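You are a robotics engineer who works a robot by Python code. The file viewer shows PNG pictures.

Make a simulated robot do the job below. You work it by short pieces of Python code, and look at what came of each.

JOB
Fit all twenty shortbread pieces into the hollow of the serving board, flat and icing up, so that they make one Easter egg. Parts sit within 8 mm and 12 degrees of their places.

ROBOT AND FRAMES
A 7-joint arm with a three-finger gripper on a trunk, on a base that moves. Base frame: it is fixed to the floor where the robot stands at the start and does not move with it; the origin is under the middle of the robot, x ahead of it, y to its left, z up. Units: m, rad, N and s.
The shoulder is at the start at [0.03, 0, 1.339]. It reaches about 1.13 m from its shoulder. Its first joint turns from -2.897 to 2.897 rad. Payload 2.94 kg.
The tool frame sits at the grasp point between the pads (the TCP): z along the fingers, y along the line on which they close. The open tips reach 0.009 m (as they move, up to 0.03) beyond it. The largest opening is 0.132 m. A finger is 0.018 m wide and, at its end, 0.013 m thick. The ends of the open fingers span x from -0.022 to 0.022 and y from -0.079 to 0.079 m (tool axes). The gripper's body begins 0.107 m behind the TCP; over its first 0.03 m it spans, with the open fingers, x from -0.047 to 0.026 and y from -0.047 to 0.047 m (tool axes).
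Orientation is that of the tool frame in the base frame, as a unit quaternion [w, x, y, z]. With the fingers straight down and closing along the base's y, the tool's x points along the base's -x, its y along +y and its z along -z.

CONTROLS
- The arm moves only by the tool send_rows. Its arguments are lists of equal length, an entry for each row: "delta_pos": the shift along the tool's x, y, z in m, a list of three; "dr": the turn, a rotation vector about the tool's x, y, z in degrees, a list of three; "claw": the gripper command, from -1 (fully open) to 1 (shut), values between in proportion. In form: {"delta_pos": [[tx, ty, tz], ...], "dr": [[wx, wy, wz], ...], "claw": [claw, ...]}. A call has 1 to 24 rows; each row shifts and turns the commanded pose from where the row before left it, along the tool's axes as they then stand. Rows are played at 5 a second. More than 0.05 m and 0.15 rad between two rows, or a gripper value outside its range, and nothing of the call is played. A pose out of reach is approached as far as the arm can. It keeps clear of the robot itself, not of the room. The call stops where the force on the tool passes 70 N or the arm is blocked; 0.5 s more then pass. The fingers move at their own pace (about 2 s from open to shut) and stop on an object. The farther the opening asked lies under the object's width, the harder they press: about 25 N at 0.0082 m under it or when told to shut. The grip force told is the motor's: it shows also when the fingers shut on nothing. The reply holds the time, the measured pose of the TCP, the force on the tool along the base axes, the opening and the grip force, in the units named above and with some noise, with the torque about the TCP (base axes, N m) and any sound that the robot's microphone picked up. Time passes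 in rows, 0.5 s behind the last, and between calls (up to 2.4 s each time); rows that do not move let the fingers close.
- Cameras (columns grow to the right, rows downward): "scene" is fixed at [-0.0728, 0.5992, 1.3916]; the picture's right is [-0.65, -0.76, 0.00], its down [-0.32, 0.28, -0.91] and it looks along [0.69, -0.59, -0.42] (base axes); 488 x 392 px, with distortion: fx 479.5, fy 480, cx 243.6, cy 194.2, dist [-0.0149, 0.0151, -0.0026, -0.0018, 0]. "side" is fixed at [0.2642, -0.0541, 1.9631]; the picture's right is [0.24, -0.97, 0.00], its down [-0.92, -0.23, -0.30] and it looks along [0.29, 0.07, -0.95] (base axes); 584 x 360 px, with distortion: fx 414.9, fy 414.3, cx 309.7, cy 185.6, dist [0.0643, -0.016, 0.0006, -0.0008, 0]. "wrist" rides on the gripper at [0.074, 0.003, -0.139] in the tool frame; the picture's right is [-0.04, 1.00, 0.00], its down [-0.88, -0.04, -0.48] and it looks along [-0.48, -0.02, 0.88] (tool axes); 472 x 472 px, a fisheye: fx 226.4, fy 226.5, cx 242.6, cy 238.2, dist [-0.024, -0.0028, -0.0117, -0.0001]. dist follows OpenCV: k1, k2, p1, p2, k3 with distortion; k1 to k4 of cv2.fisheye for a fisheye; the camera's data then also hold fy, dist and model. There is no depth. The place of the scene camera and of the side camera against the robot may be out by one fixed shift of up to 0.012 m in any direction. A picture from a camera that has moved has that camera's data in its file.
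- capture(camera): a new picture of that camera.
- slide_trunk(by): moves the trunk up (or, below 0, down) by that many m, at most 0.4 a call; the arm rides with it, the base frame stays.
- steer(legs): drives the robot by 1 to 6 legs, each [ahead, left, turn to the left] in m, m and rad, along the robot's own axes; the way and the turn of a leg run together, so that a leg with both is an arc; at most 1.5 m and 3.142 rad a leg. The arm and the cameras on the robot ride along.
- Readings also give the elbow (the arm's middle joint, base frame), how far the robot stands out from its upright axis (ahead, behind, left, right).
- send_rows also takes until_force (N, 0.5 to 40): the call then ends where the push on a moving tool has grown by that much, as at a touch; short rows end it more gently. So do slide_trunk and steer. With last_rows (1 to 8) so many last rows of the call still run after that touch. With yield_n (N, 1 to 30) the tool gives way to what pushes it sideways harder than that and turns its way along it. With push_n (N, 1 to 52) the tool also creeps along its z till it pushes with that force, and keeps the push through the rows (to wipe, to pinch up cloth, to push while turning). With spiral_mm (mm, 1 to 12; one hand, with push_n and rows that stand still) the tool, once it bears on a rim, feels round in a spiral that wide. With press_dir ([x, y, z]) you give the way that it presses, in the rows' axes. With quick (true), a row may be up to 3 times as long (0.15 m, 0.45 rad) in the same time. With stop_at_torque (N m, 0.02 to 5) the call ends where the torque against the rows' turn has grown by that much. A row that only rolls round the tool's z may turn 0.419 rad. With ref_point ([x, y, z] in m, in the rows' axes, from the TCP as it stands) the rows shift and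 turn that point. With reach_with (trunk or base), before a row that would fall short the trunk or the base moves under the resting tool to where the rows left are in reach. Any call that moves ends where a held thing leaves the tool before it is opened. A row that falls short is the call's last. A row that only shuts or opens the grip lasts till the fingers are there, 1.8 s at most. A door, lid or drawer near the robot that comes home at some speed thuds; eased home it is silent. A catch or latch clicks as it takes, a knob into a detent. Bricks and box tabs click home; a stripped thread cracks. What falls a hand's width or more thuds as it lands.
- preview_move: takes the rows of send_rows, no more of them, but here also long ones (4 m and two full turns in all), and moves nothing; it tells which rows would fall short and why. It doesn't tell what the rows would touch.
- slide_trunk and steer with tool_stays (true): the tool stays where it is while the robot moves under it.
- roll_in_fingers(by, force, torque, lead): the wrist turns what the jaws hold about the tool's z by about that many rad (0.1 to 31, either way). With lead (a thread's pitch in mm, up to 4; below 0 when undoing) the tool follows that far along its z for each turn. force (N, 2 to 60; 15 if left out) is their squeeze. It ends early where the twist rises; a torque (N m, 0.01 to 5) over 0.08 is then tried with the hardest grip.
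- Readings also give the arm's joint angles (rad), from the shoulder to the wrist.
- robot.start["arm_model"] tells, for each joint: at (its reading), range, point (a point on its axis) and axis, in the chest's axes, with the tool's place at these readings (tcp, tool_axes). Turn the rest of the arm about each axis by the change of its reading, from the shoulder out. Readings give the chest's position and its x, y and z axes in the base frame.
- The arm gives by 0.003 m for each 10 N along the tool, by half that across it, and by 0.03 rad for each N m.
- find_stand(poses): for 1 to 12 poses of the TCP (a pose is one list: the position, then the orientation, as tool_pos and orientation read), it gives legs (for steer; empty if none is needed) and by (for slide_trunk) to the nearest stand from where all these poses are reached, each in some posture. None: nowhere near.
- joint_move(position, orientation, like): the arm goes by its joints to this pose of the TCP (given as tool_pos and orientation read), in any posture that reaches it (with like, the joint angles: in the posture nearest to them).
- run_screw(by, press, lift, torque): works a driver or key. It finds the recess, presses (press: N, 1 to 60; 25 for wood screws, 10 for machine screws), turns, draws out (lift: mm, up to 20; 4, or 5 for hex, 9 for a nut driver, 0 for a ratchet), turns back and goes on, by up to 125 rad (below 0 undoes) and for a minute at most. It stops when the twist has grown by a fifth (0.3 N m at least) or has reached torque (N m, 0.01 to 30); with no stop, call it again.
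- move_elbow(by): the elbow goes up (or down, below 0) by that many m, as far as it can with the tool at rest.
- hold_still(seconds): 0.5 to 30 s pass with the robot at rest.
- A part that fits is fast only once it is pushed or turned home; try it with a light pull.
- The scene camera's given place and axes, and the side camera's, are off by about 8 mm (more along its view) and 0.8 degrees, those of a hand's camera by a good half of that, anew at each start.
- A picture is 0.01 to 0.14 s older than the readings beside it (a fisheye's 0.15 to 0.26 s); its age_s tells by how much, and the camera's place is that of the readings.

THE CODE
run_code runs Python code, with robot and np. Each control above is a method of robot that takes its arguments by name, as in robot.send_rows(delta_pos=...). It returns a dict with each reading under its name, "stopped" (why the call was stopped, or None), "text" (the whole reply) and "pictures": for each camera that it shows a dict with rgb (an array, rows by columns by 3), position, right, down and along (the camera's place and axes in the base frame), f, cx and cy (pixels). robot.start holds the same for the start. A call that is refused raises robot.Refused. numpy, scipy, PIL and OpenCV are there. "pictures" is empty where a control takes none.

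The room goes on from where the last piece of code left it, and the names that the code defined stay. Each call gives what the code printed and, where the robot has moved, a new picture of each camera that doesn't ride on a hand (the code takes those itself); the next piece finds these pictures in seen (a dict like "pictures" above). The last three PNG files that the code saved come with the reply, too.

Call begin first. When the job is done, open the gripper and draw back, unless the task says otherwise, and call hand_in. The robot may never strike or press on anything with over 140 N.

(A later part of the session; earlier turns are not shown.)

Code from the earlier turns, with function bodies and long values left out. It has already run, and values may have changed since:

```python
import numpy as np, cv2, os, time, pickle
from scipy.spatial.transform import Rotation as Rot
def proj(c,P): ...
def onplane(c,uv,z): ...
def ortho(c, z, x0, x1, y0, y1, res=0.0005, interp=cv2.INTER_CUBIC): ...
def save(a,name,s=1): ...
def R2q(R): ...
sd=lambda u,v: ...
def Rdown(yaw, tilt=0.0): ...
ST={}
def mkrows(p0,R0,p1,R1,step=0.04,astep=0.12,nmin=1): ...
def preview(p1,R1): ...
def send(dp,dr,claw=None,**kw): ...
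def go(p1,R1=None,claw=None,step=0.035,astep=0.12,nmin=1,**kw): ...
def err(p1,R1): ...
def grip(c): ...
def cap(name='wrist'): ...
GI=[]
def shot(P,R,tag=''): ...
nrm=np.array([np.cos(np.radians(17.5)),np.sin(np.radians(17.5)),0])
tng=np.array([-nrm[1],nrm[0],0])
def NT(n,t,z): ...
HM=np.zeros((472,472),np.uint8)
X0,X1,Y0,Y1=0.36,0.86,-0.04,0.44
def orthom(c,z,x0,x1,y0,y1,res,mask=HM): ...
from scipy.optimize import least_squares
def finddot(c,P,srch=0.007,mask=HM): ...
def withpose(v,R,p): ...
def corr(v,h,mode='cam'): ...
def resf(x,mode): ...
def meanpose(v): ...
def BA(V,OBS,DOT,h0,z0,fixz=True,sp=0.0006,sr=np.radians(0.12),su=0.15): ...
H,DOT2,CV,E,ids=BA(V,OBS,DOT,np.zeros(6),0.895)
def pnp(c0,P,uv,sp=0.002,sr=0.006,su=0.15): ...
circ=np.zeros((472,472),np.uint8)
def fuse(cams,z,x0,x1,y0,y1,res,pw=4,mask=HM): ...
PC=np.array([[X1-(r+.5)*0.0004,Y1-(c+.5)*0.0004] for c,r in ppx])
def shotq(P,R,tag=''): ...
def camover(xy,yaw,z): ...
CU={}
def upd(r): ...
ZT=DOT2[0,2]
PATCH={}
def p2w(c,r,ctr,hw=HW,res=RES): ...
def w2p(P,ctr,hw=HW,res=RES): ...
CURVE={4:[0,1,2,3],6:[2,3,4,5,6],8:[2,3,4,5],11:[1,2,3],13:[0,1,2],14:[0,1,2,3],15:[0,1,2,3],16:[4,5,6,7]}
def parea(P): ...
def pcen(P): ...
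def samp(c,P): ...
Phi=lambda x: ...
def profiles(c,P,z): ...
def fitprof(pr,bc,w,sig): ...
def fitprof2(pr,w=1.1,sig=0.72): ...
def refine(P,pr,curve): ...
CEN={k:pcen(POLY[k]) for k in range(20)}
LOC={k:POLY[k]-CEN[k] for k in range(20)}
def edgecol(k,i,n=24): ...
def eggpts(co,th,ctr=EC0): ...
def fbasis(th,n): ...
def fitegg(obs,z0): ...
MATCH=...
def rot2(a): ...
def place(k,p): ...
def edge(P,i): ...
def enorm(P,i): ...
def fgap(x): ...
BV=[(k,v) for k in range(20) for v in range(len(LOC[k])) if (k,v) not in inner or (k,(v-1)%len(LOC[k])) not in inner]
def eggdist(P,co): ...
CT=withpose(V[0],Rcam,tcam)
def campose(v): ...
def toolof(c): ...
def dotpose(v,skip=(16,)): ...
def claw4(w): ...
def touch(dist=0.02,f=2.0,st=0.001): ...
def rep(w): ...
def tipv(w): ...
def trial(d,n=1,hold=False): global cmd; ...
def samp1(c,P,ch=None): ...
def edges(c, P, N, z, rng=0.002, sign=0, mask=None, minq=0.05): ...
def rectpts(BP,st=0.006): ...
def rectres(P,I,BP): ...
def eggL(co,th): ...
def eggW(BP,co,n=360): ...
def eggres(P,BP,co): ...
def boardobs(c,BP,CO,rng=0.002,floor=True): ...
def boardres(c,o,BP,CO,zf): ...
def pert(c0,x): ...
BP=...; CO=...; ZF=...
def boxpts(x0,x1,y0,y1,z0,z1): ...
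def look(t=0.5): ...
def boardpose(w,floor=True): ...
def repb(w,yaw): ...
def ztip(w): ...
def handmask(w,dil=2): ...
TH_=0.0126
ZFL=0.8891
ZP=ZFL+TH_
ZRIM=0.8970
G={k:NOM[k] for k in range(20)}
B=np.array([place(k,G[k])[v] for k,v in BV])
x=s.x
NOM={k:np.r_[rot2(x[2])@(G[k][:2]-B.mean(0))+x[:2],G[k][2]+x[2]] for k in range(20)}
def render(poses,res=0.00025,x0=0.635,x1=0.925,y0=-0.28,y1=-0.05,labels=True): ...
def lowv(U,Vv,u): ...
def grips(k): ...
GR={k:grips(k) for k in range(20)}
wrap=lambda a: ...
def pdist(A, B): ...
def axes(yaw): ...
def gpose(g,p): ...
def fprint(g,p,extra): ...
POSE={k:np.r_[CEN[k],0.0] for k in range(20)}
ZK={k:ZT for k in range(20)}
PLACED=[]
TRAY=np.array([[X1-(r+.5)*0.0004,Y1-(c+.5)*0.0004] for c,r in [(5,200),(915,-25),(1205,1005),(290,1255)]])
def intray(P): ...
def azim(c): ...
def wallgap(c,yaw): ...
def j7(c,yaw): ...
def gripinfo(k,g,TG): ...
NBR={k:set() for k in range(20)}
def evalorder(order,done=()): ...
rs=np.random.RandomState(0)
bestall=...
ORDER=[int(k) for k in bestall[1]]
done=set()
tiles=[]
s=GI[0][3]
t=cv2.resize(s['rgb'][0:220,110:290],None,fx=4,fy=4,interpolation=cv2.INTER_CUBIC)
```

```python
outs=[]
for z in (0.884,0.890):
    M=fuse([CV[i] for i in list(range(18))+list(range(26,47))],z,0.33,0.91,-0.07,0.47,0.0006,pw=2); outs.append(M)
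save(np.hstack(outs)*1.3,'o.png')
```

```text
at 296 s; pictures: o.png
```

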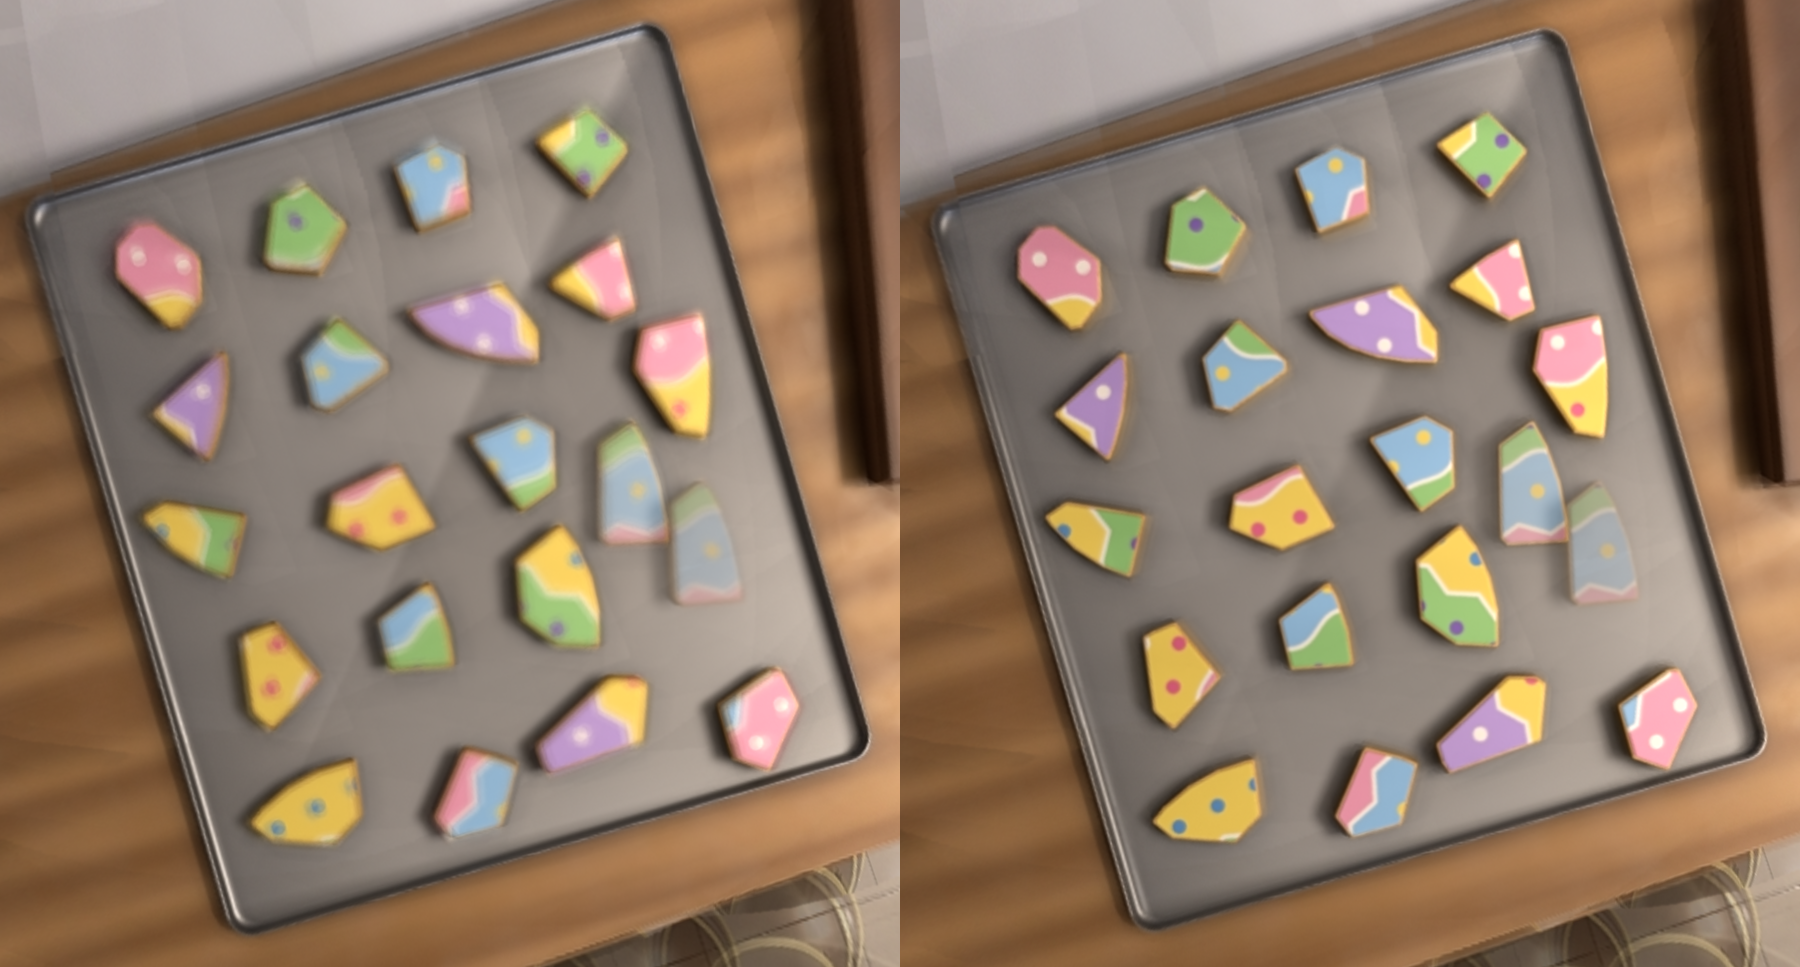

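```python
TRAY=np.array([[0.91-(r+.5)*0.0006,0.47-(c+.5)*0.0006] for c,r in [(42,212),(655,36),(860,752),(240,922)]])
WN=np.array([np.cos(np.radians(18.9)),np.sin(np.radians(18.9))]); WD=NT(0.905,PC[0]@tng[:2],0)[:2]@WN
def wallgap(c,yaw):
    xt,yt=axes(yaw)
    P=np.array([c+xt*x+yt*y for x,y in ((0.10,0.025),(0.10,-0.015),(-0.047,0.047),(-0.047,-0.047),(0.026,0.047),(0.026,-0.047))])
    return WD-max((P@WN).max(),c@WN+0.058)
for k in range(20):
    for g in GR[k]:
        gripinfo(k,g,NOM); g['ok']=max(abs(g['j0']),abs(g['j1']))<165 and g['wall']>0.014 and g['tray']>0.001
    print(k,' | '.join('e%d-%d j%.0f,%.0f wall%.0f tray%.0f $%.1f'%(*g['e'],g['j0'],g['j1'],g['wall']*1000,g['tray']*1000,g['cost']) for g in GR[k] if g['ok'] and g['cost']<6))
def plan(todo,done=(),nrep=5,nit=6000):
    rs=np.random.RandomState(0); bestall=(1e9,None); n=len(todo)
    for rep_ in range(nrep):
        o=list(rs.permutation(todo)); c=evalorder(o,done)[0]
        for it in range(nit):
            T=3*(1-it/nit)+0.05; o2=o.copy(); o2.insert(rs.randint(n),o2.pop(rs.randint(n))); c2=evalorder(o2,done)[0]
            if c2<c or rs.rand()<np.exp((c-c2)/T): o,c=o2,c2
            if c<bestall[0]: bestall=(c,o.copy())
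    return [int(k) for k in bestall[1]]
def showplan(O,done=()):
    done=set(done); tot,ch=evalorder(O,done); print(tot)
    for k,(cst,g) in zip(O,ch):
        print(k,g['e'],round(cst,1),'w%.0f a%.0f j%.0f,%.0f'%(g['w']*1000,g['al'],g['j0'],g['j1']),'over',sorted(g['over']&done),'rim',g['rim'],'nbrs',len(NBR[k]&done),'/',len(NBR[k])); done.add(k)
ORDER=plan(list(range(20))); showplan(ORDER)
```

```text
0 e5-6 j-13,113 wall21 tray17 $1.5 | e3-4 j-110,14 wall17 tray16 $5.0
1 e2-3 j-57,100 wall21 tray10 $0.2 | e5-0 j88,-115 wall29 tray10 $3.6
2 e3-4 j0,-163 wall20 tray22 $1.5 | e2-3 j-90,106 wall28 tray11 $3.4 | e4-0 j82,-82 wall29 tray9 $3.6
3 e3-0 j71,-71 wall41 tray15 $1.9 | e1-2 j-127,91 wall31 tray20 $3.7
4 e4-5 j-15,-116 wall75 tray11 $1.9 | e2-3 j-131,125 wall49 tray13 $3.0 | e2-4 j-128,128 wall51 tray13 $3.2 | e5-0 j84,-20 wall94 tray15 $3.9 | e3-4 j-124,131 wall55 tray11 $4.7
5 e4-5 j15,127 wall113 tray108 $0.3 | e0-1 j160,-88 wall75 tray102 $0.6 | e2-3 j-98,14 wall109 tray98 $3.9
6 e3-5 j-55,40 wall56 tray96 $2.3 | e3-4 j-59,37 wall57 tray98 $2.5 | e2-4 j-65,32 wall59 tray100 $4.2 | e4-5 j-52,43 wall56 tray95 $5.1
7 e2-3 j-47,27 wall99 tray36 $0.5 | e3-0 j70,145 wall116 tray42 $1.5
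8 e0-1 j139,5 wall170 tray15 $3.4 | e2-4 j-25,-159 wall177 tray9 $4.4
9 e2-3 j-38,122 wall68 tray105 $0.4 | e4-0 j95,-105 wall104 tray119 $1.6 | e1-2 j-83,77 wall104 tray131 $2.0 | e3-4 j42,-159 wall77 tray94 $2.4
10 e3-4 j-14,2 wall174 tray105 $0.4 | e4-0 j90,105 wall153 tray134 $1.8 | e1-2 j-160,-145 wall149 tray105 $4.9
11 e0-1 j86,-87 wall92 tray14 $2.8
12 e1-2 j-97,-69 wall113 tray29 $0.6 | e3-4 j33,62 wall127 tray25 $0.8
13 e4-5 j19,-1 wall224 tray111 $0.4 | e5-0 j84,65 wall237 tray96 $0.8 | e3-4 j-62,-82 wall222 tray98 $1.4
14 e2-4 j-163,-40 wall214 tray99 $3.5 | e6-7 j19,141 wall184 tray107 $3.6 | e7-0 j72,-164 wall199 tray86 $4.7
15 e4-5 j-78,93 wall159 tray67 $2.4
16 e6-7 j107,-100 wall260 tray13 $1.7 | e5-7 j101,-107 wall264 tray12 $1.8 | e6-0 j112,-93 wall255 tray14 $3.4 | e5-6 j96,-113 wall265 tray10 $4.3 | e0-1 j-142,10 wall263 tray6 $4.6
17 e4-0 j59,75 wall192 tray3 $1.7 | e1-2 j-130,-114 wall192 tray2 $3.5
18 e5-0 j68,163 wall44 tray22 $1.9 | e3-4 j-88,7 wall79 tray22 $3.7
19 e3-4 j-6,-145 wall138 tray11 $0.2
65.10375991056499
13 (4, 5) 0.4 w39 a0 j19,-1 over [] rim True nbrs 0 / 3
9 (2, 3) 0.4 w51 a0 j-38,122 over [] rim False nbrs 0 / 5
14 (6, 7) 3.6 w46 a9 j19,141 over [] rim True nbrs 0 / 4
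8 (0, 1) 3.4 w36 a10 j139,5 over [] rim True nbrs 1 / 3
7 (2, 3) 0.5 w46 a0 j-47,27 over [] rim True nbrs 0 / 3
11 (0, 1) 2.8 w72 a0 j86,-87 over [] rim True nbrs 1 / 4
10 (3, 4) 0.4 w44 a0 j-14,2 over [] rim False nbrs 1 / 5
4 (4, 5) 1.9 w57 a0 j-15,-116 over [] rim True nbrs 0 / 2
2 (2, 3) 3.7 w44 a8 j-90,106 over [] rim False nbrs 1 / 5
12 (1, 2) 3.6 w51 a0 j-97,-69 over [4, 7] rim True nbrs 2 / 4
15 (4, 5) 5.4 w74 a0 j-78,93 over [11, 14] rim True nbrs 3 / 4
6 (3, 5) 5.3 w45 a0 j-55,40 over [9] rim True nbrs 2 / 3
0 (5, 6) 5.4 w41 a0 j-13,113 over [2, 7, 12] rim False nbrs 4 / 8
17 (4, 0) 4.7 w38 a0 j59,75 over [0, 7, 13] rim False nbrs 3 / 4
16 (6, 7) 1.7 w43 a0 j107,-100 over [] rim True nbrs 2 / 4
1 (2, 3) 4.0 w51 a0 j-57,100 over [2, 10, 14, 16] rim False nbrs 4 / 6
5 (4, 5) 3.3 w48 a0 j15,127 over [0, 1, 2, 13, 17] rim False nbrs 5 / 6
3 (3, 0) 4.9 w45 a0 j71,-71 over [1, 5, 8, 13, 16] rim False nbrs 4 / 4
19 (3, 4) 3.5 w46 a0 j-6,-145 over [0, 2, 9, 10, 11] rim False nbrs 6 / 6
18 (5, 0) 6.0 w42 a0 j68,163 over [4, 6, 9, 12] rim False nbrs 5 / 5
at 296 s; pictures: none, as the robot has not moved
```

```python
GRES=0.0007
TPL={}
def mktpl(k):
    P=LOC[k]; xs=np.arange(P[:,0].min()-0.001,P[:,0].max()+0.001,GRES); ys=np.arange(P[:,1].min()-0.001,P[:,1].max()+0.001,GRES)
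    X,Y=np.meshgrid(xs,ys,indexing='ij'); L=np.stack([X,Y],-1)
    T=np.roll(P,-1,0)-P; N=np.sign(parea(P))*np.stack([T[:,1],-T[:,0]],1); N/=np.linalg.norm(N,axis=1)[:,None]
    din=((P*N).sum(1)-L@N.T).min(-1)
    S,_=samp1(CV[CU[k]],np.concatenate([L+CEN[k],np.full(X.shape+(1,),ZT)],-1))
    TPL[k]=dict(L=L,din=din,T=np.log(np.maximum(S,0)+12).astype(np.float32))
for k in range(20): mktpl(k)
def mblur(A,m,s):
    mm=cv2.GaussianBlur(m,(0,0),s,borderType=cv2.BORDER_CONSTANT)+1e-6
    if A.ndim==3: return cv2.GaussianBlur(A*m[...,None],(0,0),s,borderType=cv2.BORDER_CONSTANT).reshape(A.shape)/mm[...,None]
    return cv2.GaussianBlur(A*m,(0,0),s,borderType=cv2.BORDER_CONSTANT)/mm
def hp(R,m):
    R=R.astype(np.float32); lum=R.mean(-1); ch=R-lum[...,None]
    ch=ch-mblur(ch,m,14); lum=lum-mblur(lum,m,3.0)
    return (ch+0.7*lum[...,None])
def logim(c):
    if 'lg' not in c or c.get('lgid')!=id(c['rgb']):
        c['lg']=np.log(np.maximum(cv2.resize(c['rgb'].astype(np.float32),None,fx=3,fy=3,interpolation=cv2.INTER_CUBIC),0)+12); c['lgid']=id(c['rgb'])
    return c['lg']
def lift(k,L,x,z):
    # x: px,py,theta[,dz,tilt x,tilt y]
    W=L@rot2(x[2]).T; Z=np.full(L.shape[:-1],z)
    if len(x)>3: Z=Z+x[3]
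    if len(x)>4: Z=Z+W[...,0]*x[4]+W[...,1]*x[5]
    return np.concatenate([W+x[:2],Z[...,None]],-1)
def warp(c,k,x,z):
    uv=proj(c,lift(k,TPL[k]['L'],x,z)).astype(np.float32)
    return cv2.remap(logim(c),uv[...,0]*3+1,uv[...,1]*3+1,cv2.INTER_LINEAR),uv
def align(c,k,x0,z,mask,levels=(2.0,0.0),nd=3,minfrac=0.15,inset=0.0012):
    t=TPL[k]; x=np.r_[x0,np.zeros(nd-len(x0))].astype(float); eps=np.array([3e-4,3e-4,0.01,1e-3,0.02,0.02])[:nd]
    for s in levels:
        for it in range(7):
            I,uv=warp(c,k,x,z)
            m=((t['din']>inset)&(cv2.remap(mask,uv[...,0],uv[...,1],cv2.INTER_NEAREST)>0)).astype(np.float32)
            fr=m.sum()/(t['din']>inset).sum()
            if fr<minfrac: return None
            F=(lambda A:hp(mblur(A.astype(np.float32),m,s),m)) if s>0 else (lambda A:hp(A,m))
            b=m>0; r=F(I-t['T'])[b]
            J=np.stack([F(warp(c,k,x+e,z)[0]-warp(c,k,x-e,z)[0])[b].ravel()/(2*e.sum()) for e in np.diag(eps)],1)
            e2=(r**2).sum(1); sc=max(np.median(e2)*6,0.002); wt=np.repeat(1/(1+e2/sc),3)
            A=J.T@(J*wt[:,None]); dx=-np.linalg.solve(A+np.diag(0.02/(eps*10)**2),J.T@(wt*r.ravel()))
            dx/=max(1,np.abs(dx/eps).max()/6); x+=dx
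            if np.abs(dx/eps).max()<(0.05 if s==0 else 0.3): break
    a=hp(I,m)[b].ravel(); bb=hp(t['T'],m)[b].ravel(); ncc=a@bb/np.sqrt((a@a)*(bb@bb))
    return dict(x=x,info=A/(e2.mean()/3*25),frac=fr,rms=np.sqrt(e2.mean()),ncc=ncc,L0=t['L'][b].mean(0))
t0=time.time()
for i in (CU[9],CU[13],12,15):
    c=CV[i]
    for k in range(20):
        if k==15: continue
        D=np.r_[CEN[k],ZT]-c['position']
        if -D[2]/np.linalg.norm(D)<0.7: continue
        a=align(c,k,POSE[k]+[0.002,-0.0015,0.04],ZT,c.get('mask',HM))
        if a: print(i,k,np.round((a['x']-POSE[k])*[1000,1000,57.3],2),'sd',np.round(np.sqrt(np.diag(np.linalg.inv(a['info'])))*[1000,1000,57.3],2),round(a['frac'],2),round(a['rms'],3),round(a['ncc'],2))
print(time.time()-t0)
```

```text
36 1 [-0.15 -0.12 -0.26] sd [0.06 0.07 0.35] 1.0 0.046 0.95
36 5 [-0.08 -0.08 -0.06] sd [0.03 0.03 0.12] 1.0 0.033 0.99
36 6 [ 0.01  0.11 -0.  ] sd [0.07 0.07 0.13] 0.39 0.039 0.97
36 8 [-0.16 -0.03  0.11] sd [0.05 0.04 0.15] 1.0 0.044 0.98
36 9 [ 0. -0. -0.] sd [0.   0.   0.01] 1.0 0.003 1.0
36 10 [ 0.07 -0.09  0.17] sd [0.04 0.04 0.15] 1.0 0.04 0.98
36 12 [ 0.01 -0.01 -0.  ] sd [0.04 0.03 0.13] 0.87 0.036 0.98
36 13 [ 0.02 -0.05  0.1 ] sd [0.03 0.03 0.11] 1.0 0.031 0.98
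36 14 [ 0.04 -0.09 -0.08] sd [0.05 0.05 0.15] 0.96 0.065 0.96
31 5 [-0.18 -0.13 -0.09] sd [0.06 0.06 0.24] 1.0 0.052 0.97
31 9 [-0.05  0.05  0.04] sd [0.02 0.03 0.09] 1.0 0.03 0.99
31 10 [ 0.04 -0.08  0.22] sd [0.04 0.05 0.18] 0.46 0.038 0.98
31 12 [ 0.03 -0.02  0.04] sd [0.03 0.03 0.11] 1.0 0.033 0.98
31 13 [-0.  0. -0.] sd [0.   0.   0.01] 1.0 0.003 1.0
31 14 [ 0.06 -0.01 -0.03] sd [0.04 0.04 0.11] 1.0 0.049 0.98
31 16 [ 0.06  0.06 -0.01] sd [0.05 0.05 0.14] 0.73 0.04 0.98
31 17 [0.07 0.08 0.01] sd [0.04 0.03 0.11] 0.75 0.027 0.98
31 18 [-0.    0.04  0.03] sd [0.05 0.05 0.15] 1.0 0.051 0.96
12 1 [-0.17 -0.06 -0.29] sd [0.06 0.08 0.3 ] 1.0 0.049 0.94
12 2 [-0.33  0.    0.01] sd [0.09 0.06 0.26] 0.74 0.039 0.97
12 4 [ 0.01 -0.15  0.07] sd [0.09 0.09 0.31] 1.0 0.056 0.96
12 5 [-0.03 -0.02 -0.1 ] sd [0.04 0.05 0.16] 1.0 0.04 0.98
12 6 [-0.14  0.04 -0.05] sd [0.03 0.03 0.08] 1.0 0.03 0.99
12 7 [-0.28  0.13 -0.18] sd [0.07 0.06 0.21] 0.98 0.045 0.96
12 9 [ 0.11 -0.07 -0.07] sd [0.03 0.05 0.12] 1.0 0.038 0.98
12 10 [-0.04 -0.08 -0.04] sd [0.02 0.03 0.1 ] 1.0 0.027 0.99
12 11 [-0.14  0.07  0.05] sd [0.05 0.04 0.13] 1.0 0.044 0.96
12 12 [ 0.4  -0.14  0.18] sd [0.1  0.08 0.33] 1.0 0.066 0.94
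12 13 [ 0.07 -0.02 -0.08] sd [0.05 0.06 0.18] 1.0 0.038 0.97
12 14 [ 0.09 -0.11 -0.08] sd [0.04 0.04 0.1 ] 0.98 0.041 0.98
12 17 [ 0.16 -0.1   0.01] sd [0.1  0.07 0.25] 1.0 0.051 0.96
12 19 [ 0.01 -0.29  0.03] sd [0.09 0.07 0.28] 1.0 0.053 0.91
15 1 [ 0.05  0.01 -0.42] sd [0.06 0.08 0.32] 1.0 0.048 0.94
15 2 [-0.22  0.19  0.08] sd [0.1  0.07 0.31] 1.0 0.056 0.96
15 4 [ 0.17  0.   -0.32] sd [0.14 0.12 0.43] 0.41 0.037 0.9
15 5 [ 0.05 -0.02 -0.03] sd [0.04 0.05 0.16] 1.0 0.041 0.98
15 6 [-0.1   0.09 -0.18] sd [0.05 0.05 0.16] 0.71 0.03 0.97
15 8 [ 0.51 -0.23 -0.98] sd [0.19 0.13 0.63] 0.4 0.047 0.9
15 9 [ 0.09 -0.08 -0.11] sd [0.02 0.03 0.08] 1.0 0.029 0.99
15 10 [-0.07 -0.02  0.12] sd [0.03 0.04 0.14] 1.0 0.034 0.99
15 11 [-0.22  0.38 -0.11] sd [0.08 0.08 0.23] 1.0 0.057 0.94
15 12 [ 0.34 -0.39  0.25] sd [0.06 0.05 0.2 ] 1.0 0.055 0.96
15 13 [ 0.07 -0.16 -0.01] sd [0.04 0.04 0.13] 1.0 0.032 0.98
15 14 [-0.07 -0.06 -0.14] sd [0.05 0.05 0.13] 1.0 0.049 0.98
15 16 [ 0.15 -0.19  0.18] sd [0.15 0.15 0.53] 0.58 0.076 0.95
15 17 [ 0.1  -0.22  0.1 ] sd [0.06 0.04 0.15] 1.0 0.039 0.97
15 18 [-0.15 -0.08  0.11] sd [0.06 0.06 0.19] 1.0 0.047 0.96
7.959492444992065
at 296 s; pictures: none, as the robot has not moved
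```

```python
HELD={}
def prism(c,P2,z0,z1):
    Q=np.vstack([P2+(np.roll(P2,-1,0)-P2)*t for t in (0,0.5)])
    return cv2.convexHull(np.round(proj(c,np.vstack([np.c_[Q,np.full(len(Q),z)] for z in (z0,z1)]))*8).astype(np.int32))
def cutmask(mask,hulls,d=2):
    m=np.zeros_like(mask)
    for h in hulls: cv2.fillConvexPoly(m,h,255,8,3)
    out=mask.copy(); out[cv2.dilate(m,np.ones((2*d+1,2*d+1),np.uint8))>0]=0; return out
def fit2d(L,W):
    a=L-L.mean(0); b=W-W.mean(0); th=np.arctan2((a[:,0]*b[:,1]-a[:,1]*b[:,0]).sum(),(a*b).sum())
    return np.r_[W.mean(0)-rot2(th)@L.mean(0),th]
SQ=np.array([[1,0],[0,1],[-1,0],[0,-1.]])*0.012
def wrapr(a): return (a+np.pi)%(2*np.pi)-np.pi
def dpose(a,b): d=np.array(a[:3])-b[:3]; d[2]=wrapr(d[2]); return d
def locate(w,skip=(),maxn=9,allp=False):
    c0=campose(w); mask=w['mask']
    if HELD: k=HELD['k']; mask=cutmask(mask,[prism(HELD['c'],place(k,HELD['x']),ZT,ZT-TH_)])
    cand=[]
    for k in range(20):
        if HELD and k==HELD['k']: continue
        D=np.r_[POSE[k][:2],ZK[k]]-c0['position']; cs=-D[2]/np.linalg.norm(D)
        if cs>0.66: cand.append((-cs,k))
    ME={}
    for _,k in sorted(cand):
        if len(ME)>=maxn and not allp and k not in skip: continue
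        a=align(c0,k,POSE[k],ZK[k],mask,minfrac=0.25)
        if a is None: continue
        L=SQ+a['L0']; a['L']=L; a['uv']=proj(c0,lift(k,L,a['x'],ZK[k]))
        a['cov']=np.linalg.inv(a['info'])+np.diag([0.00013,0.00013,0.004])**2; a['Wt']=np.linalg.cholesky(np.linalg.inv(a['cov'])).T; ME[k]=a
    use=[k for k in ME if ME[k]['ncc']>0.8 and k not in skip]
    meas=lambda c,k:fit2d(ME[k]['L'],onplane(c,ME[k]['uv'],ZK[k])[:,:2])
    nearb=np.linalg.norm(c0['position'][:2]-BP[:2])<0.3; x=np.zeros(6); nb=0
    for rng in (0.0025,0.0015):
        if nearb:
            c=pert(c0,x); c['mask']=cutmask(mask,[prism(c,place(k,POSE[k]),ZK[k],ZK[k]-TH_) for k in PLACED if not (HELD and k==HELD['k'])],7); o=boardobs(c,BP,CO,rng)
            if (((c['position'][:2]-BP[:2])@rot2(BP[2]))[0]<-BP[3]): kp=o['rI']!=2; o['ru']=o['ru'][kp]; o['rI']=o['rI'][kp]
        def f(e):
            c=pert(c0,e); out=[e[:3]/0.0004,e[3:]/0.001]+[ME[k]['Wt']@dpose(meas(c,k),POSE[k]) for k in use]
            if nearb: out.append(np.concatenate(boardres(c,o,BP,CO,ZF))/0.6)
            return np.concatenate(out)
        s=least_squares(f,x,loss='soft_l1',x_scale=0.001); x=s.x
        if not nearb: break
    c=pert(c0,x); br=s.fun[6+3*len(use):]*0.6
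    for k in ME: ME[k]['x']=meas(c,k)
    p,R=toolof(c)
    return dict(c=c,p=p,R=R,ME=ME,x=x,nb=len(br),bres=np.median(abs(br)) if len(br) else 0,mask=mask,w=w)
def fmt(d): return '(%.1f %.1f %.1f°)'%(d[0]*1000,d[1]*1000,np.degrees(d[2]))
def inno(Lc,thr=0.0005):
    out=[]
    for k,a in Lc['ME'].items():
        d=dpose(a['x'],POSE[k])
        if np.hypot(*d[:2])>thr or abs(d[2])>thr/0.025 or a['ncc']<0.85: out.append('%d:%s ncc%.2f f%.1f'%(k,fmt(d),a['ncc'],a['frac']))
    return 'np%d nb%d/%.2f dx%s '%(len(Lc['ME']),Lc['nb'],Lc['bres'],np.round(Lc['x'][:3]*1000,1))+' '.join(out)
def rel(p0,R0,p1,R1,step=0.035,astep=0.12,nmin=1,**kw):
    dp,dr=mkrows(np.array(p0),R0,np.array(p1),R1,step,astep,nmin); return send(dp,dr,**kw)
def yawof(R): return np.degrees(np.arctan2(-R[0,1],R[1,1]))
ZTR=0.972
def path(wps,step=0.035,astep=0.14):
    # wps: (x,y,z,yaw deg unwrapped), one continuous move
    p,R,y=ST['p'].copy(),ST['R'],curyaw(); dp=[];dr=[]
    for x_,y_,z_,yw in wps:
        n=max(1,int(np.ceil(abs(yw-y)/90))); q=np.array([x_,y_,z_]); p0=p.copy(); y0=y
        for i in range(1,n+1):
            p1=p0+(q-p0)*i/n; y=y0+(yw-y0)*i/n; R1=Rdown(y); a,b=mkrows(p,R,p1,R1,step,astep); dp+=a;dr+=b; p,R=p1,R1
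    r=send(dp,dr)
    assert not r['stopped'],r['stopped']
    return r
def curyaw():
    j=ST['r']['joint angles']; y=-np.degrees(j[0]+j[6]); return y+wrap(yawof(ST['R'])-y)
def travel(xy,yaw,z):
    xy=np.array(xy); yw=azim(xy)-wrap(azim(xy)-yaw); y0=curyaw(); p=ST['p']
    safe=lambda q:q-WN*max(0,q@WN-(WD-0.135))
    a=safe(p[:2]); b=safe(xy); W=[]
    if p[2]<ZTR-0.003: W.append((p[0],p[1],ZTR,y0))
    if np.linalg.norm(a-p[:2])>0.002: W.append((*a,ZTR,y0))
    W.append((*b,ZTR,yw))
    if np.linalg.norm(b-xy)>0.002: W.append((*xy,ZTR,yw))
    if abs(z-ZTR)>0.002: W.append((*xy,z,yw))
    return path(W)
def terr(Lc,pT,RT):
    e=(Lc['p']+Lc['R'][:,2]*0.033)-(pT+RT[:,2]*0.033); r=np.degrees(Rot.from_matrix(Lc['R']@RT.T).as_rotvec()); return e,r
def crop(Lc,ctr,z,polys=(),hw=0.055,res=0.00025):
    im=ortho(Lc['c'],z,ctr[0]-hw,ctr[0]+hw,ctr[1]-hw,ctr[1]+hw,res); im=(im*1.25).clip(0,255).astype(np.uint8)
    for P,col in polys: cv2.polylines(im,[np.round(w2p(P,ctr,hw,res)*16).astype(np.int32)],True,col,1,cv2.LINE_AA,4)
    return im
def approach(k,g):
    c,yaw=gpose(g,POSE[k]); wo=g['w']+0.008
    if abs(ST['r']['grip_width']-wo)>0.001:
        if ST['p'][2]<0.955: send([[0,0,-0.03]],[[0,0,0]])
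        grip(claw4(wo))
    travel(c,np.degrees(yaw),ZK[k]+ztip(wo)+0.014)
    Lc=locate(look(),skip=(k,)); a=Lc['ME'].get(k)
    print('approach',k,inno(Lc),'| piece',None if a is None else (fmt(dpose(a['x'],POSE[k])),round(a['ncc'],2),round(a['frac'],2)))
    return Lc
def bestgrip(k):
    for g in GR[k]:
        gripinfo(k,g,TG); g['ok']=max(abs(g['j0']),abs(g['j1']))<165 and g['wall']>0.014 and g['tray']>0.001
    cst,g=evalorder([k],PLACED)[1][0]; assert cst<50; return g
TG={k:NOM[k].copy() for k in range(20)}
k=13; g=bestgrip(k); Lc=approach(k,g)
print(ST['r']['text'])
save(np.hstack([cv2.resize(Lc['w']['rgb'][110:330,130:350],None,fx=2,fy=2,interpolation=cv2.INTER_CUBIC),crop(Lc,POSE[k][:2],ZT,[(place(k,POSE[k]),(0,255,0))])]),'a.png',1.5)
```

```text
approach 13 np9 nb0/0.00 dx[ 0.1 -0.2  0.5]  | piece ('(-0.0 0.0 -0.1°)', np.float32(0.96), np.float64(1.0))
time_s: 300.9
tool_pos: [0.5296, 0.2215, 0.9397]
orientation: [-0.002, -0.119, 0.993, 0.001]
contact_force: [0.2, -0.5, -0.3]
mean force: [-0.33, -0.39, 0.09]
wrist_torque: [-0.04, 0.01, 0.01]
grip_width: 0.0471
gripper_force: 0.1
joint angles: [-0.565, 0.295, 0.703, 1.646, 0.002, 0.496, 0.326]
elbow: [0.3293, 0.0883, 1.5566]
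trunk travel left (down, up): [-0.319, 0.221]
robot x, y, heading: [0.064, -0.0546, 0.0]
stands out: [0.531, 0.298, 0.339, 0.273]
chest position: [0.0707, -0.0512, 1.2549]
chest axes: [[1.0, 0.0, -0.0042], [-0.0001, 1.0, -0.0032], [0.0042, 0.0032, 1.0]]
at 301 s; pictures: scene, side, a.png
```

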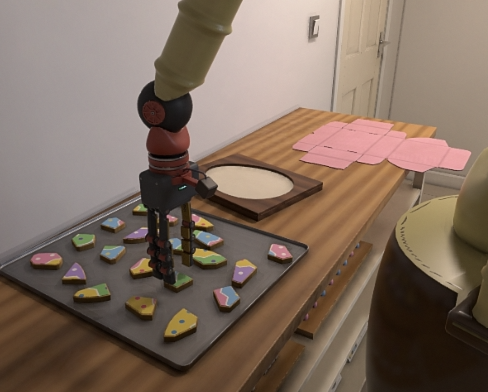

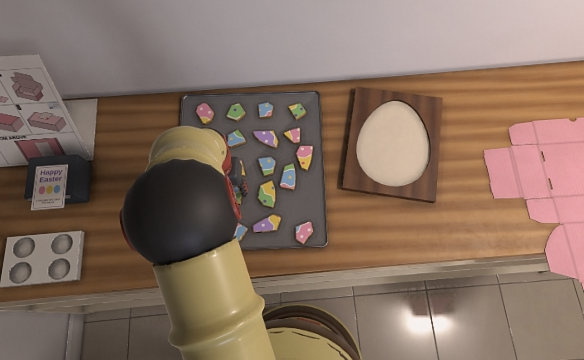

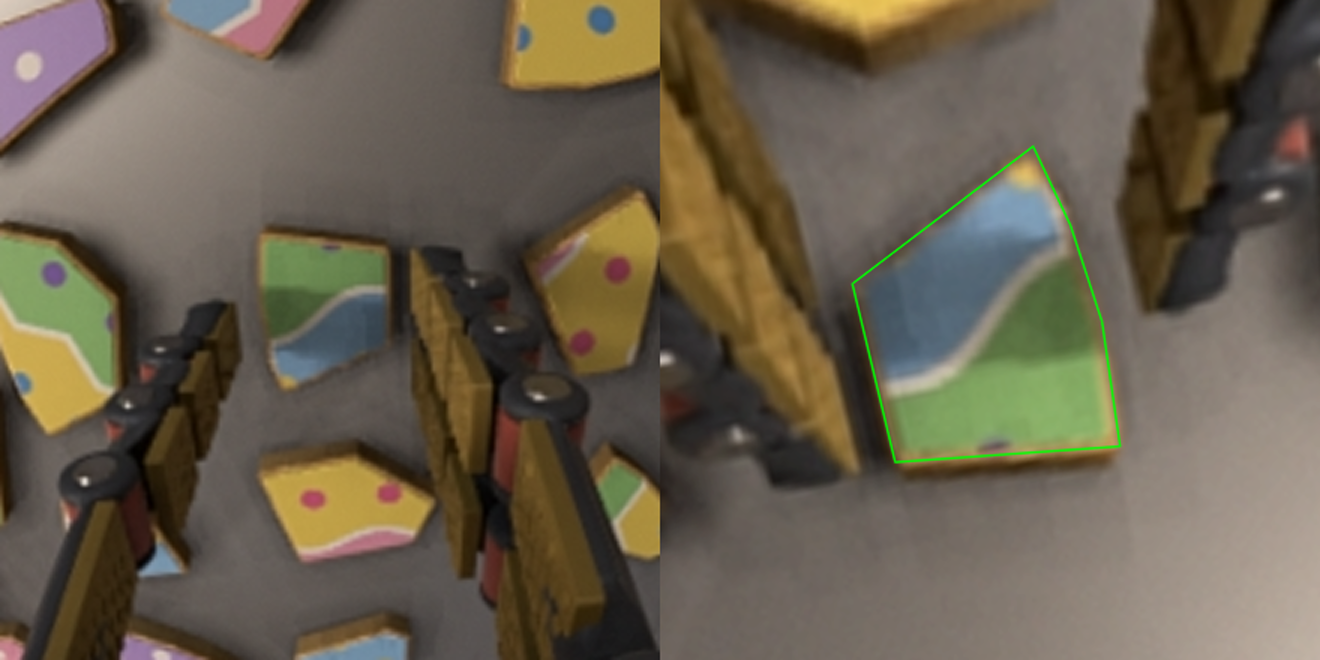

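```python
def servo(pT,RT,Lc,tol=0.0006,ztol=0.0006,rtol=0.5,nmax=5,skip=(),verb=True,st=None,force=None):
    # st keeps the running estimate of the mean pose
    if st is None: st={}
    for it in range(nmax+1):
        e,r=terr(Lc,pT,RT)
        if 'p' not in st: st.update(p=Lc['p'].copy(),R=Lc['R'].copy(),n=1)
        elif st.get('new'):
            st['n']=min(st['n']+1,3); st['p']+=(Lc['p']-st['p'])/st['n']; st['R']=Lc['R'].copy()
        st['new']=False
        if verb: print('   err',np.round(e*1000,1),np.round(r,2),'F',ST['r'].get('mean force'),inno(Lc))
        if (np.hypot(*e[:2])<tol and abs(e[2])<ztol and np.abs(r).max()<rtol) or it==nmax: break
        step(st,pT,RT,force=force,dead=rtol*0.5); Lc=locate(look(),skip=skip)
    return Lc,st
def step(st,pT,RT,ds_=0.004,force=None,dead=0.15):
    rv=np.degrees(Rot.from_matrix(RT@st['R'].T).as_rotvec()); big=np.abs(rv).max()>dead
    R1=RT if big else st['R']; p1=pT+(RT[:,2]-R1[:,2])*0.033
    kw={} if force is None else dict(until_force=force)
    r=rel(st['p'],st['R'],p1,R1,step=ds_,**kw)
    if np.linalg.norm(p1-st['p'])>0.006 or np.abs(rv).max()>0.6: st['n']=min(st['n'],1)
    st['p']=p1.copy(); st['R']=R1; st['new']=True
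    return r
def zoom(Lc): return cv2.resize((Lc['w']['rgb'][110:330,130:350]*1.25).clip(0,255).astype(np.uint8),None,fx=2,fy=2,interpolation=cv2.INTER_CUBIC)
def grasp(k,g,Lc,depth=0.0046,sq=0.003):
    a=Lc['ME'][k]; assert a['ncc']>0.85 and a['frac']>0.5
    POSE[k]=a['x'].copy(); c,yaw=gpose(g,POSE[k]); RT=Rdown(np.degrees(yaw)); zt=ztip(g['w'])
    Lc,st=servo(np.r_[c,ZK[k]+zt+0.006],RT,Lc,tol=0.001,ztol=0.002,rtol=0.4,nmax=3)
    pT=np.r_[c,ZK[k]+zt-depth]; r=step(st,pT,RT,0.002,force=3.5); assert not r['stopped']
    Lc,st=servo(pT,RT,locate(look()),tol=0.0012,ztol=0.0005,rtol=0.6,nmax=4,st=st)
    grip(claw4(g['w']-sq)); Lc=locate(look(),skip=(k,)); a=Lc['ME'][k]
    print('closed: gw',ST['r']['grip_width'],'want',round(g['w'],4),'force',ST['r']['gripper_force'],'F',ST['r']['mean force'],'piece moved',fmt(dpose(a['x'],POSE[k])),round(a['ncc'],2),round(a['frac'],2))
    HELD.clear(); HELD.update(k=k,g=g,c=Lc['c'],x=a['x'].copy(),p=Lc['p'],R=Lc['R'],depth=ZK[k]-(Lc['p'][2]-ztip(ST['r']['grip_width'])),z=ZK[k])
    print('depth',round(HELD['depth']*1000,1)); inhand(Lc['w'],True)
    return Lc
def inhand(w,first=False):
    c=dict(HELD['c']); c['rgb']=w['rgb']; k=HELD['k']
    a=align(c,k,HELD['x'],HELD['z'],w['mask']); b=align(c,k,a['x'],HELD['z'],w['mask'],levels=(0.0,),nd=6)
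    if first: HELD['b0']=b['x'][3:].copy()
    print('   in hand',fmt(dpose(a['x'],HELD['x'])),'ncc',round(float(a['ncc']),2),'6dof dz %.1f tilt %.1f %.1f'%(b['x'][3]*1000,*np.degrees(b['x'][4:])),'gw',w['gw'],'gf',ST['r']['gripper_force'])
    return a,b
L1=grasp(k,g,Lc)
send([[0,0,-0.003]]*6,[[0,0,0]]*6); L2=locate(look()); inhand(L2['w']); print(inno(L2))
save(np.hstack([zoom(L1),zoom(L2)]),'a.png',1.7)
```

```text
err [-0.5  0.1  8. ] [-0.03  0.15  0.27] F [-0.33, -0.39, 0.09] np9 nb0/0.00 dx[ 0.1 -0.2  0.5] 
   err [-0.3 -0.3  0. ] [ 0.23 -0.2  -0.24] F [-0.02, -0.14, 0.15] np9 nb0/0.00 dx[ 0.1 -0.4  0. ] 
   err [-0.6 -0.4 -0.3] [0.12 0.06 0.25] F [-0.26, 0.34, 0.02] np7 nb0/0.00 dx[-0.2 -0.1 -0.5] 
closed: gw 0.0398 want 0.039 force 9.4 F [0.12, 0.16, 0.48] piece moved (-0.3 -0.6 0.0°) 0.93 0.97
depth 4.5
   in hand (0.0 -0.0 0.0°) ncc 0.93 6dof dz -1.2 tilt 1.1 1.9 gw 0.0398 gf 9.4
   in hand (-0.0 0.0 0.0°) ncc 0.93 6dof dz -1.4 tilt 1.3 1.8 gw 0.0398 gf 9.7
np8 nb0/0.00 dx[ 0.1 -0.   0.5]
at 308 s; pictures: scene, side, a.png
```

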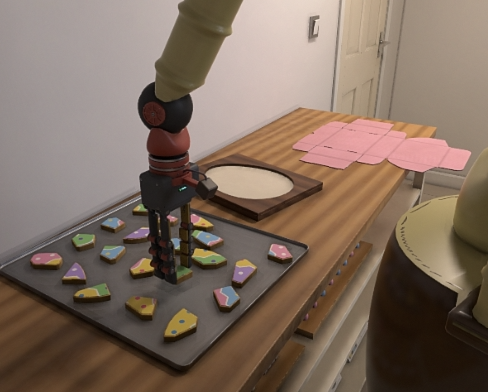

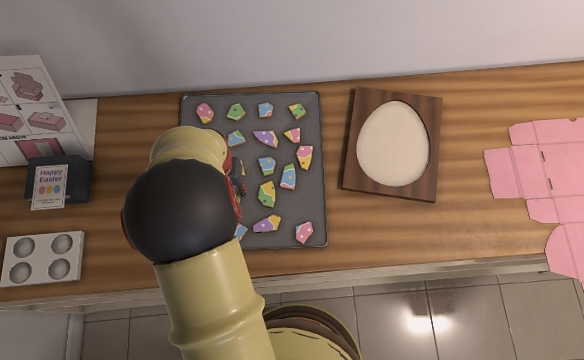

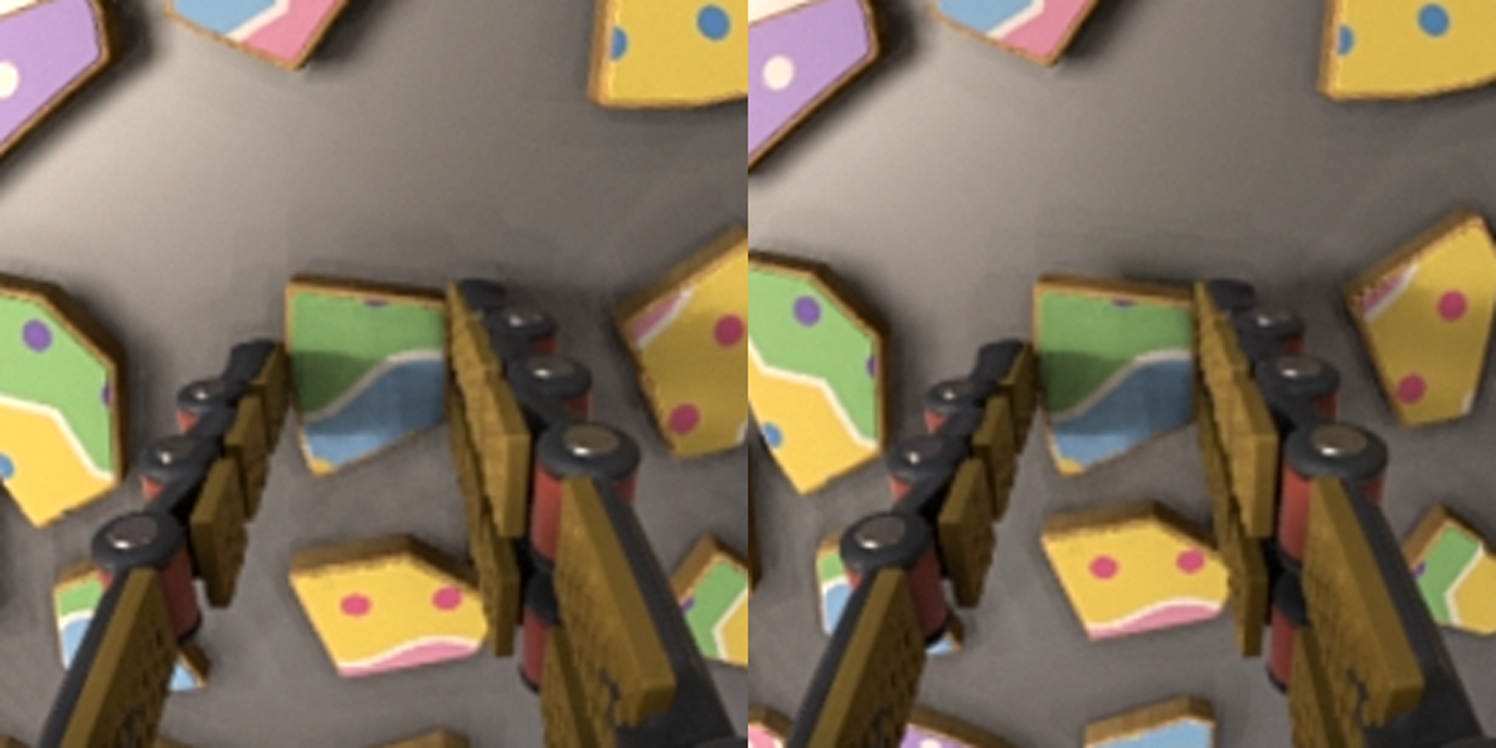

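```python
def gaps(PP,only=None):
    out=[];lab=[]
    for a,i,b,j in MATCH:
        if a not in PP or b not in PP or (only is not None and a not in only and b not in only): continue
        p,q=edge(PP[a],i); u,v=edge(PP[b],j); n=enorm(PP[a],i)*np.linalg.norm(p-q)-enorm(PP[b],j)*np.linalg.norm(u-v); n/=np.linalg.norm(n)
        out+=[(v-p)@n,(u-q)@n]; lab+=[(a,b),(a,b)]
    bv=[(k,v) for k,v in BV if k in PP and (only is None or k in only)]
    if bv: out+=list(-eggres(np.array([PP[k][v] for k,v in bv]),BP,CO)); lab+=[(k,-1) for k,v in bv]
    return np.array(out)*1000,lab
def relayout():
    todo=[k for k in range(20) if k not in PLACED]
    def f(x):
        PP={k:place(k,POSE[k]) for k in PLACED}; PP.update({k:place(k,x[3*a:3*a+3]) for a,k in enumerate(todo)})
        gp,lab=gaps(PP,set(todo)); g0=np.array([0.3 if b<0 else 0 for a,b in lab])
        return np.r_[np.exp(-np.maximum(gp+g0-2,-4)/1.0),np.concatenate([dpose(x[3*a:3*a+3],NOM[k])*[60,60,1.5] for a,k in enumerate(todo)])]
    s=least_squares(f,np.concatenate([TG[k] for k in todo]),x_scale=np.tile([.001,.001,.04],len(todo)),max_nfev=30)
    for a,k in enumerate(todo): TG[k]=s.x[3*a:3*a+3].copy()
    PP={k:place(k,POSE[k] if k in PLACED else TG[k]) for k in range(20)}; gp,lab=gaps(PP,set(todo)); rim=np.array([b<0 for a,b in lab])
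    print('layout gaps min/mean',gp[~rim].min().round(2),gp[~rim].mean().round(2),'rim',(gp[rim].min().round(2),gp[rim].mean().round(2)) if rim.any() else None,'max shift',max(np.hypot(*(TG[k]-NOM[k])[:2]) for k in todo).round(4))
relayout()
def tooltarget(h):
    k=HELD['k']; x=HELD['x']; Rz=Rot.from_euler('z',TG[k][2]-x[2]).as_matrix()
    return np.r_[TG[k][:2],ZP+h]+Rz@(HELD['p']-np.r_[x[:2],HELD['z']]),Rz@HELD['R']
def heldpose(Lc):
    dR=Lc['R']@HELD['R'].T; p=Lc['p']+dR@(np.r_[HELD['x'][:2],HELD['z']]-HELD['p'])
    return np.r_[p[:2],HELD['x'][2]+np.arctan2(dR[1,0],dR[0,0])],p[2]
def heldgaps(Lc):
    k=HELD['k']; x,z=heldpose(Lc); PP={j:place(j,POSE[j]) for j in PLACED if j!=k}; PP[k]=place(k,x); gp,lab=gaps(PP,{k}); d={}
    for v,(a,b) in zip(gp,lab): j=b if a==k else a; d[j]=round(min(d.get(j,99),float(v)),1)
    return d,z-ZP
def support(k,g):
    F1=fprint(g,TG[k],0.003)
    if any(min(pdist(F,place(j,POSE[j])) for F in F1)<0.0012 for j in PLACED if j!=k): return ZP
    if max(eggres(F,BP,CO).max() for F in F1)>-0.001: return ZRIM
    return ZFL
def recheck(Lc):
    a,b=inhand(Lc['w']); d=dpose(a['x'],HELD['x']); assert a['ncc']>0.8 and np.hypot(*d[:2])<0.001 and abs(d[2])<0.03,'slipped'
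def hover():
    k=HELD['k']; pT,RT=tooltarget(TH_+0.012)
    travel(pT[:2],yawof(RT),pT[2]); Lc=locate(look()); recheck(Lc)
    pT,RT=tooltarget(TH_+0.003)
    Lc,st=servo(pT,RT,Lc,tol=0.0006,ztol=0.001,rtol=0.45,nmax=6)
    print('hover gaps',heldgaps(Lc)); return Lc,st
def pcrop(Lc,k,x=None,z=None):
    if x is None: x,z=heldpose(Lc)
    return crop(Lc,TG[k][:2],ZP,[(place(j,POSE[j]),(0,255,255)) for j in PLACED if j!=k]+[(place(k,x),(0,255,0))])
Lc,st=hover()
save(np.hstack([zoom(Lc),pcrop(Lc,k)]),'a.png',1.7)
```

```text
layout gaps min/mean 1.54 2.05 rim (np.float64(1.2), np.float64(1.75)) max shift 0.0009
   in hand (0.0 -0.1 0.1°) ncc 0.95 6dof dz -1.0 tilt 0.8 0.0 gw 0.0398 gf 9.5
   err [0.2 0.8 7.7] [ 0.28 -0.08  0.04] F [-0.14, -0.23, -0.32] np0 nb180/0.11 dx[-0.2 -0.2  0.1] 
   err [ 0.4 -0.1  1. ] [ 0.24 -0.05  0.07] F [-0.12, 0.28, -0.39] np0 nb187/0.12 dx[-0.5  0.3 -0.4] 
hover gaps ({-1: 1.6}, np.float64(0.016587288742465067))
at 315 s; pictures: scene, side, a.png
```

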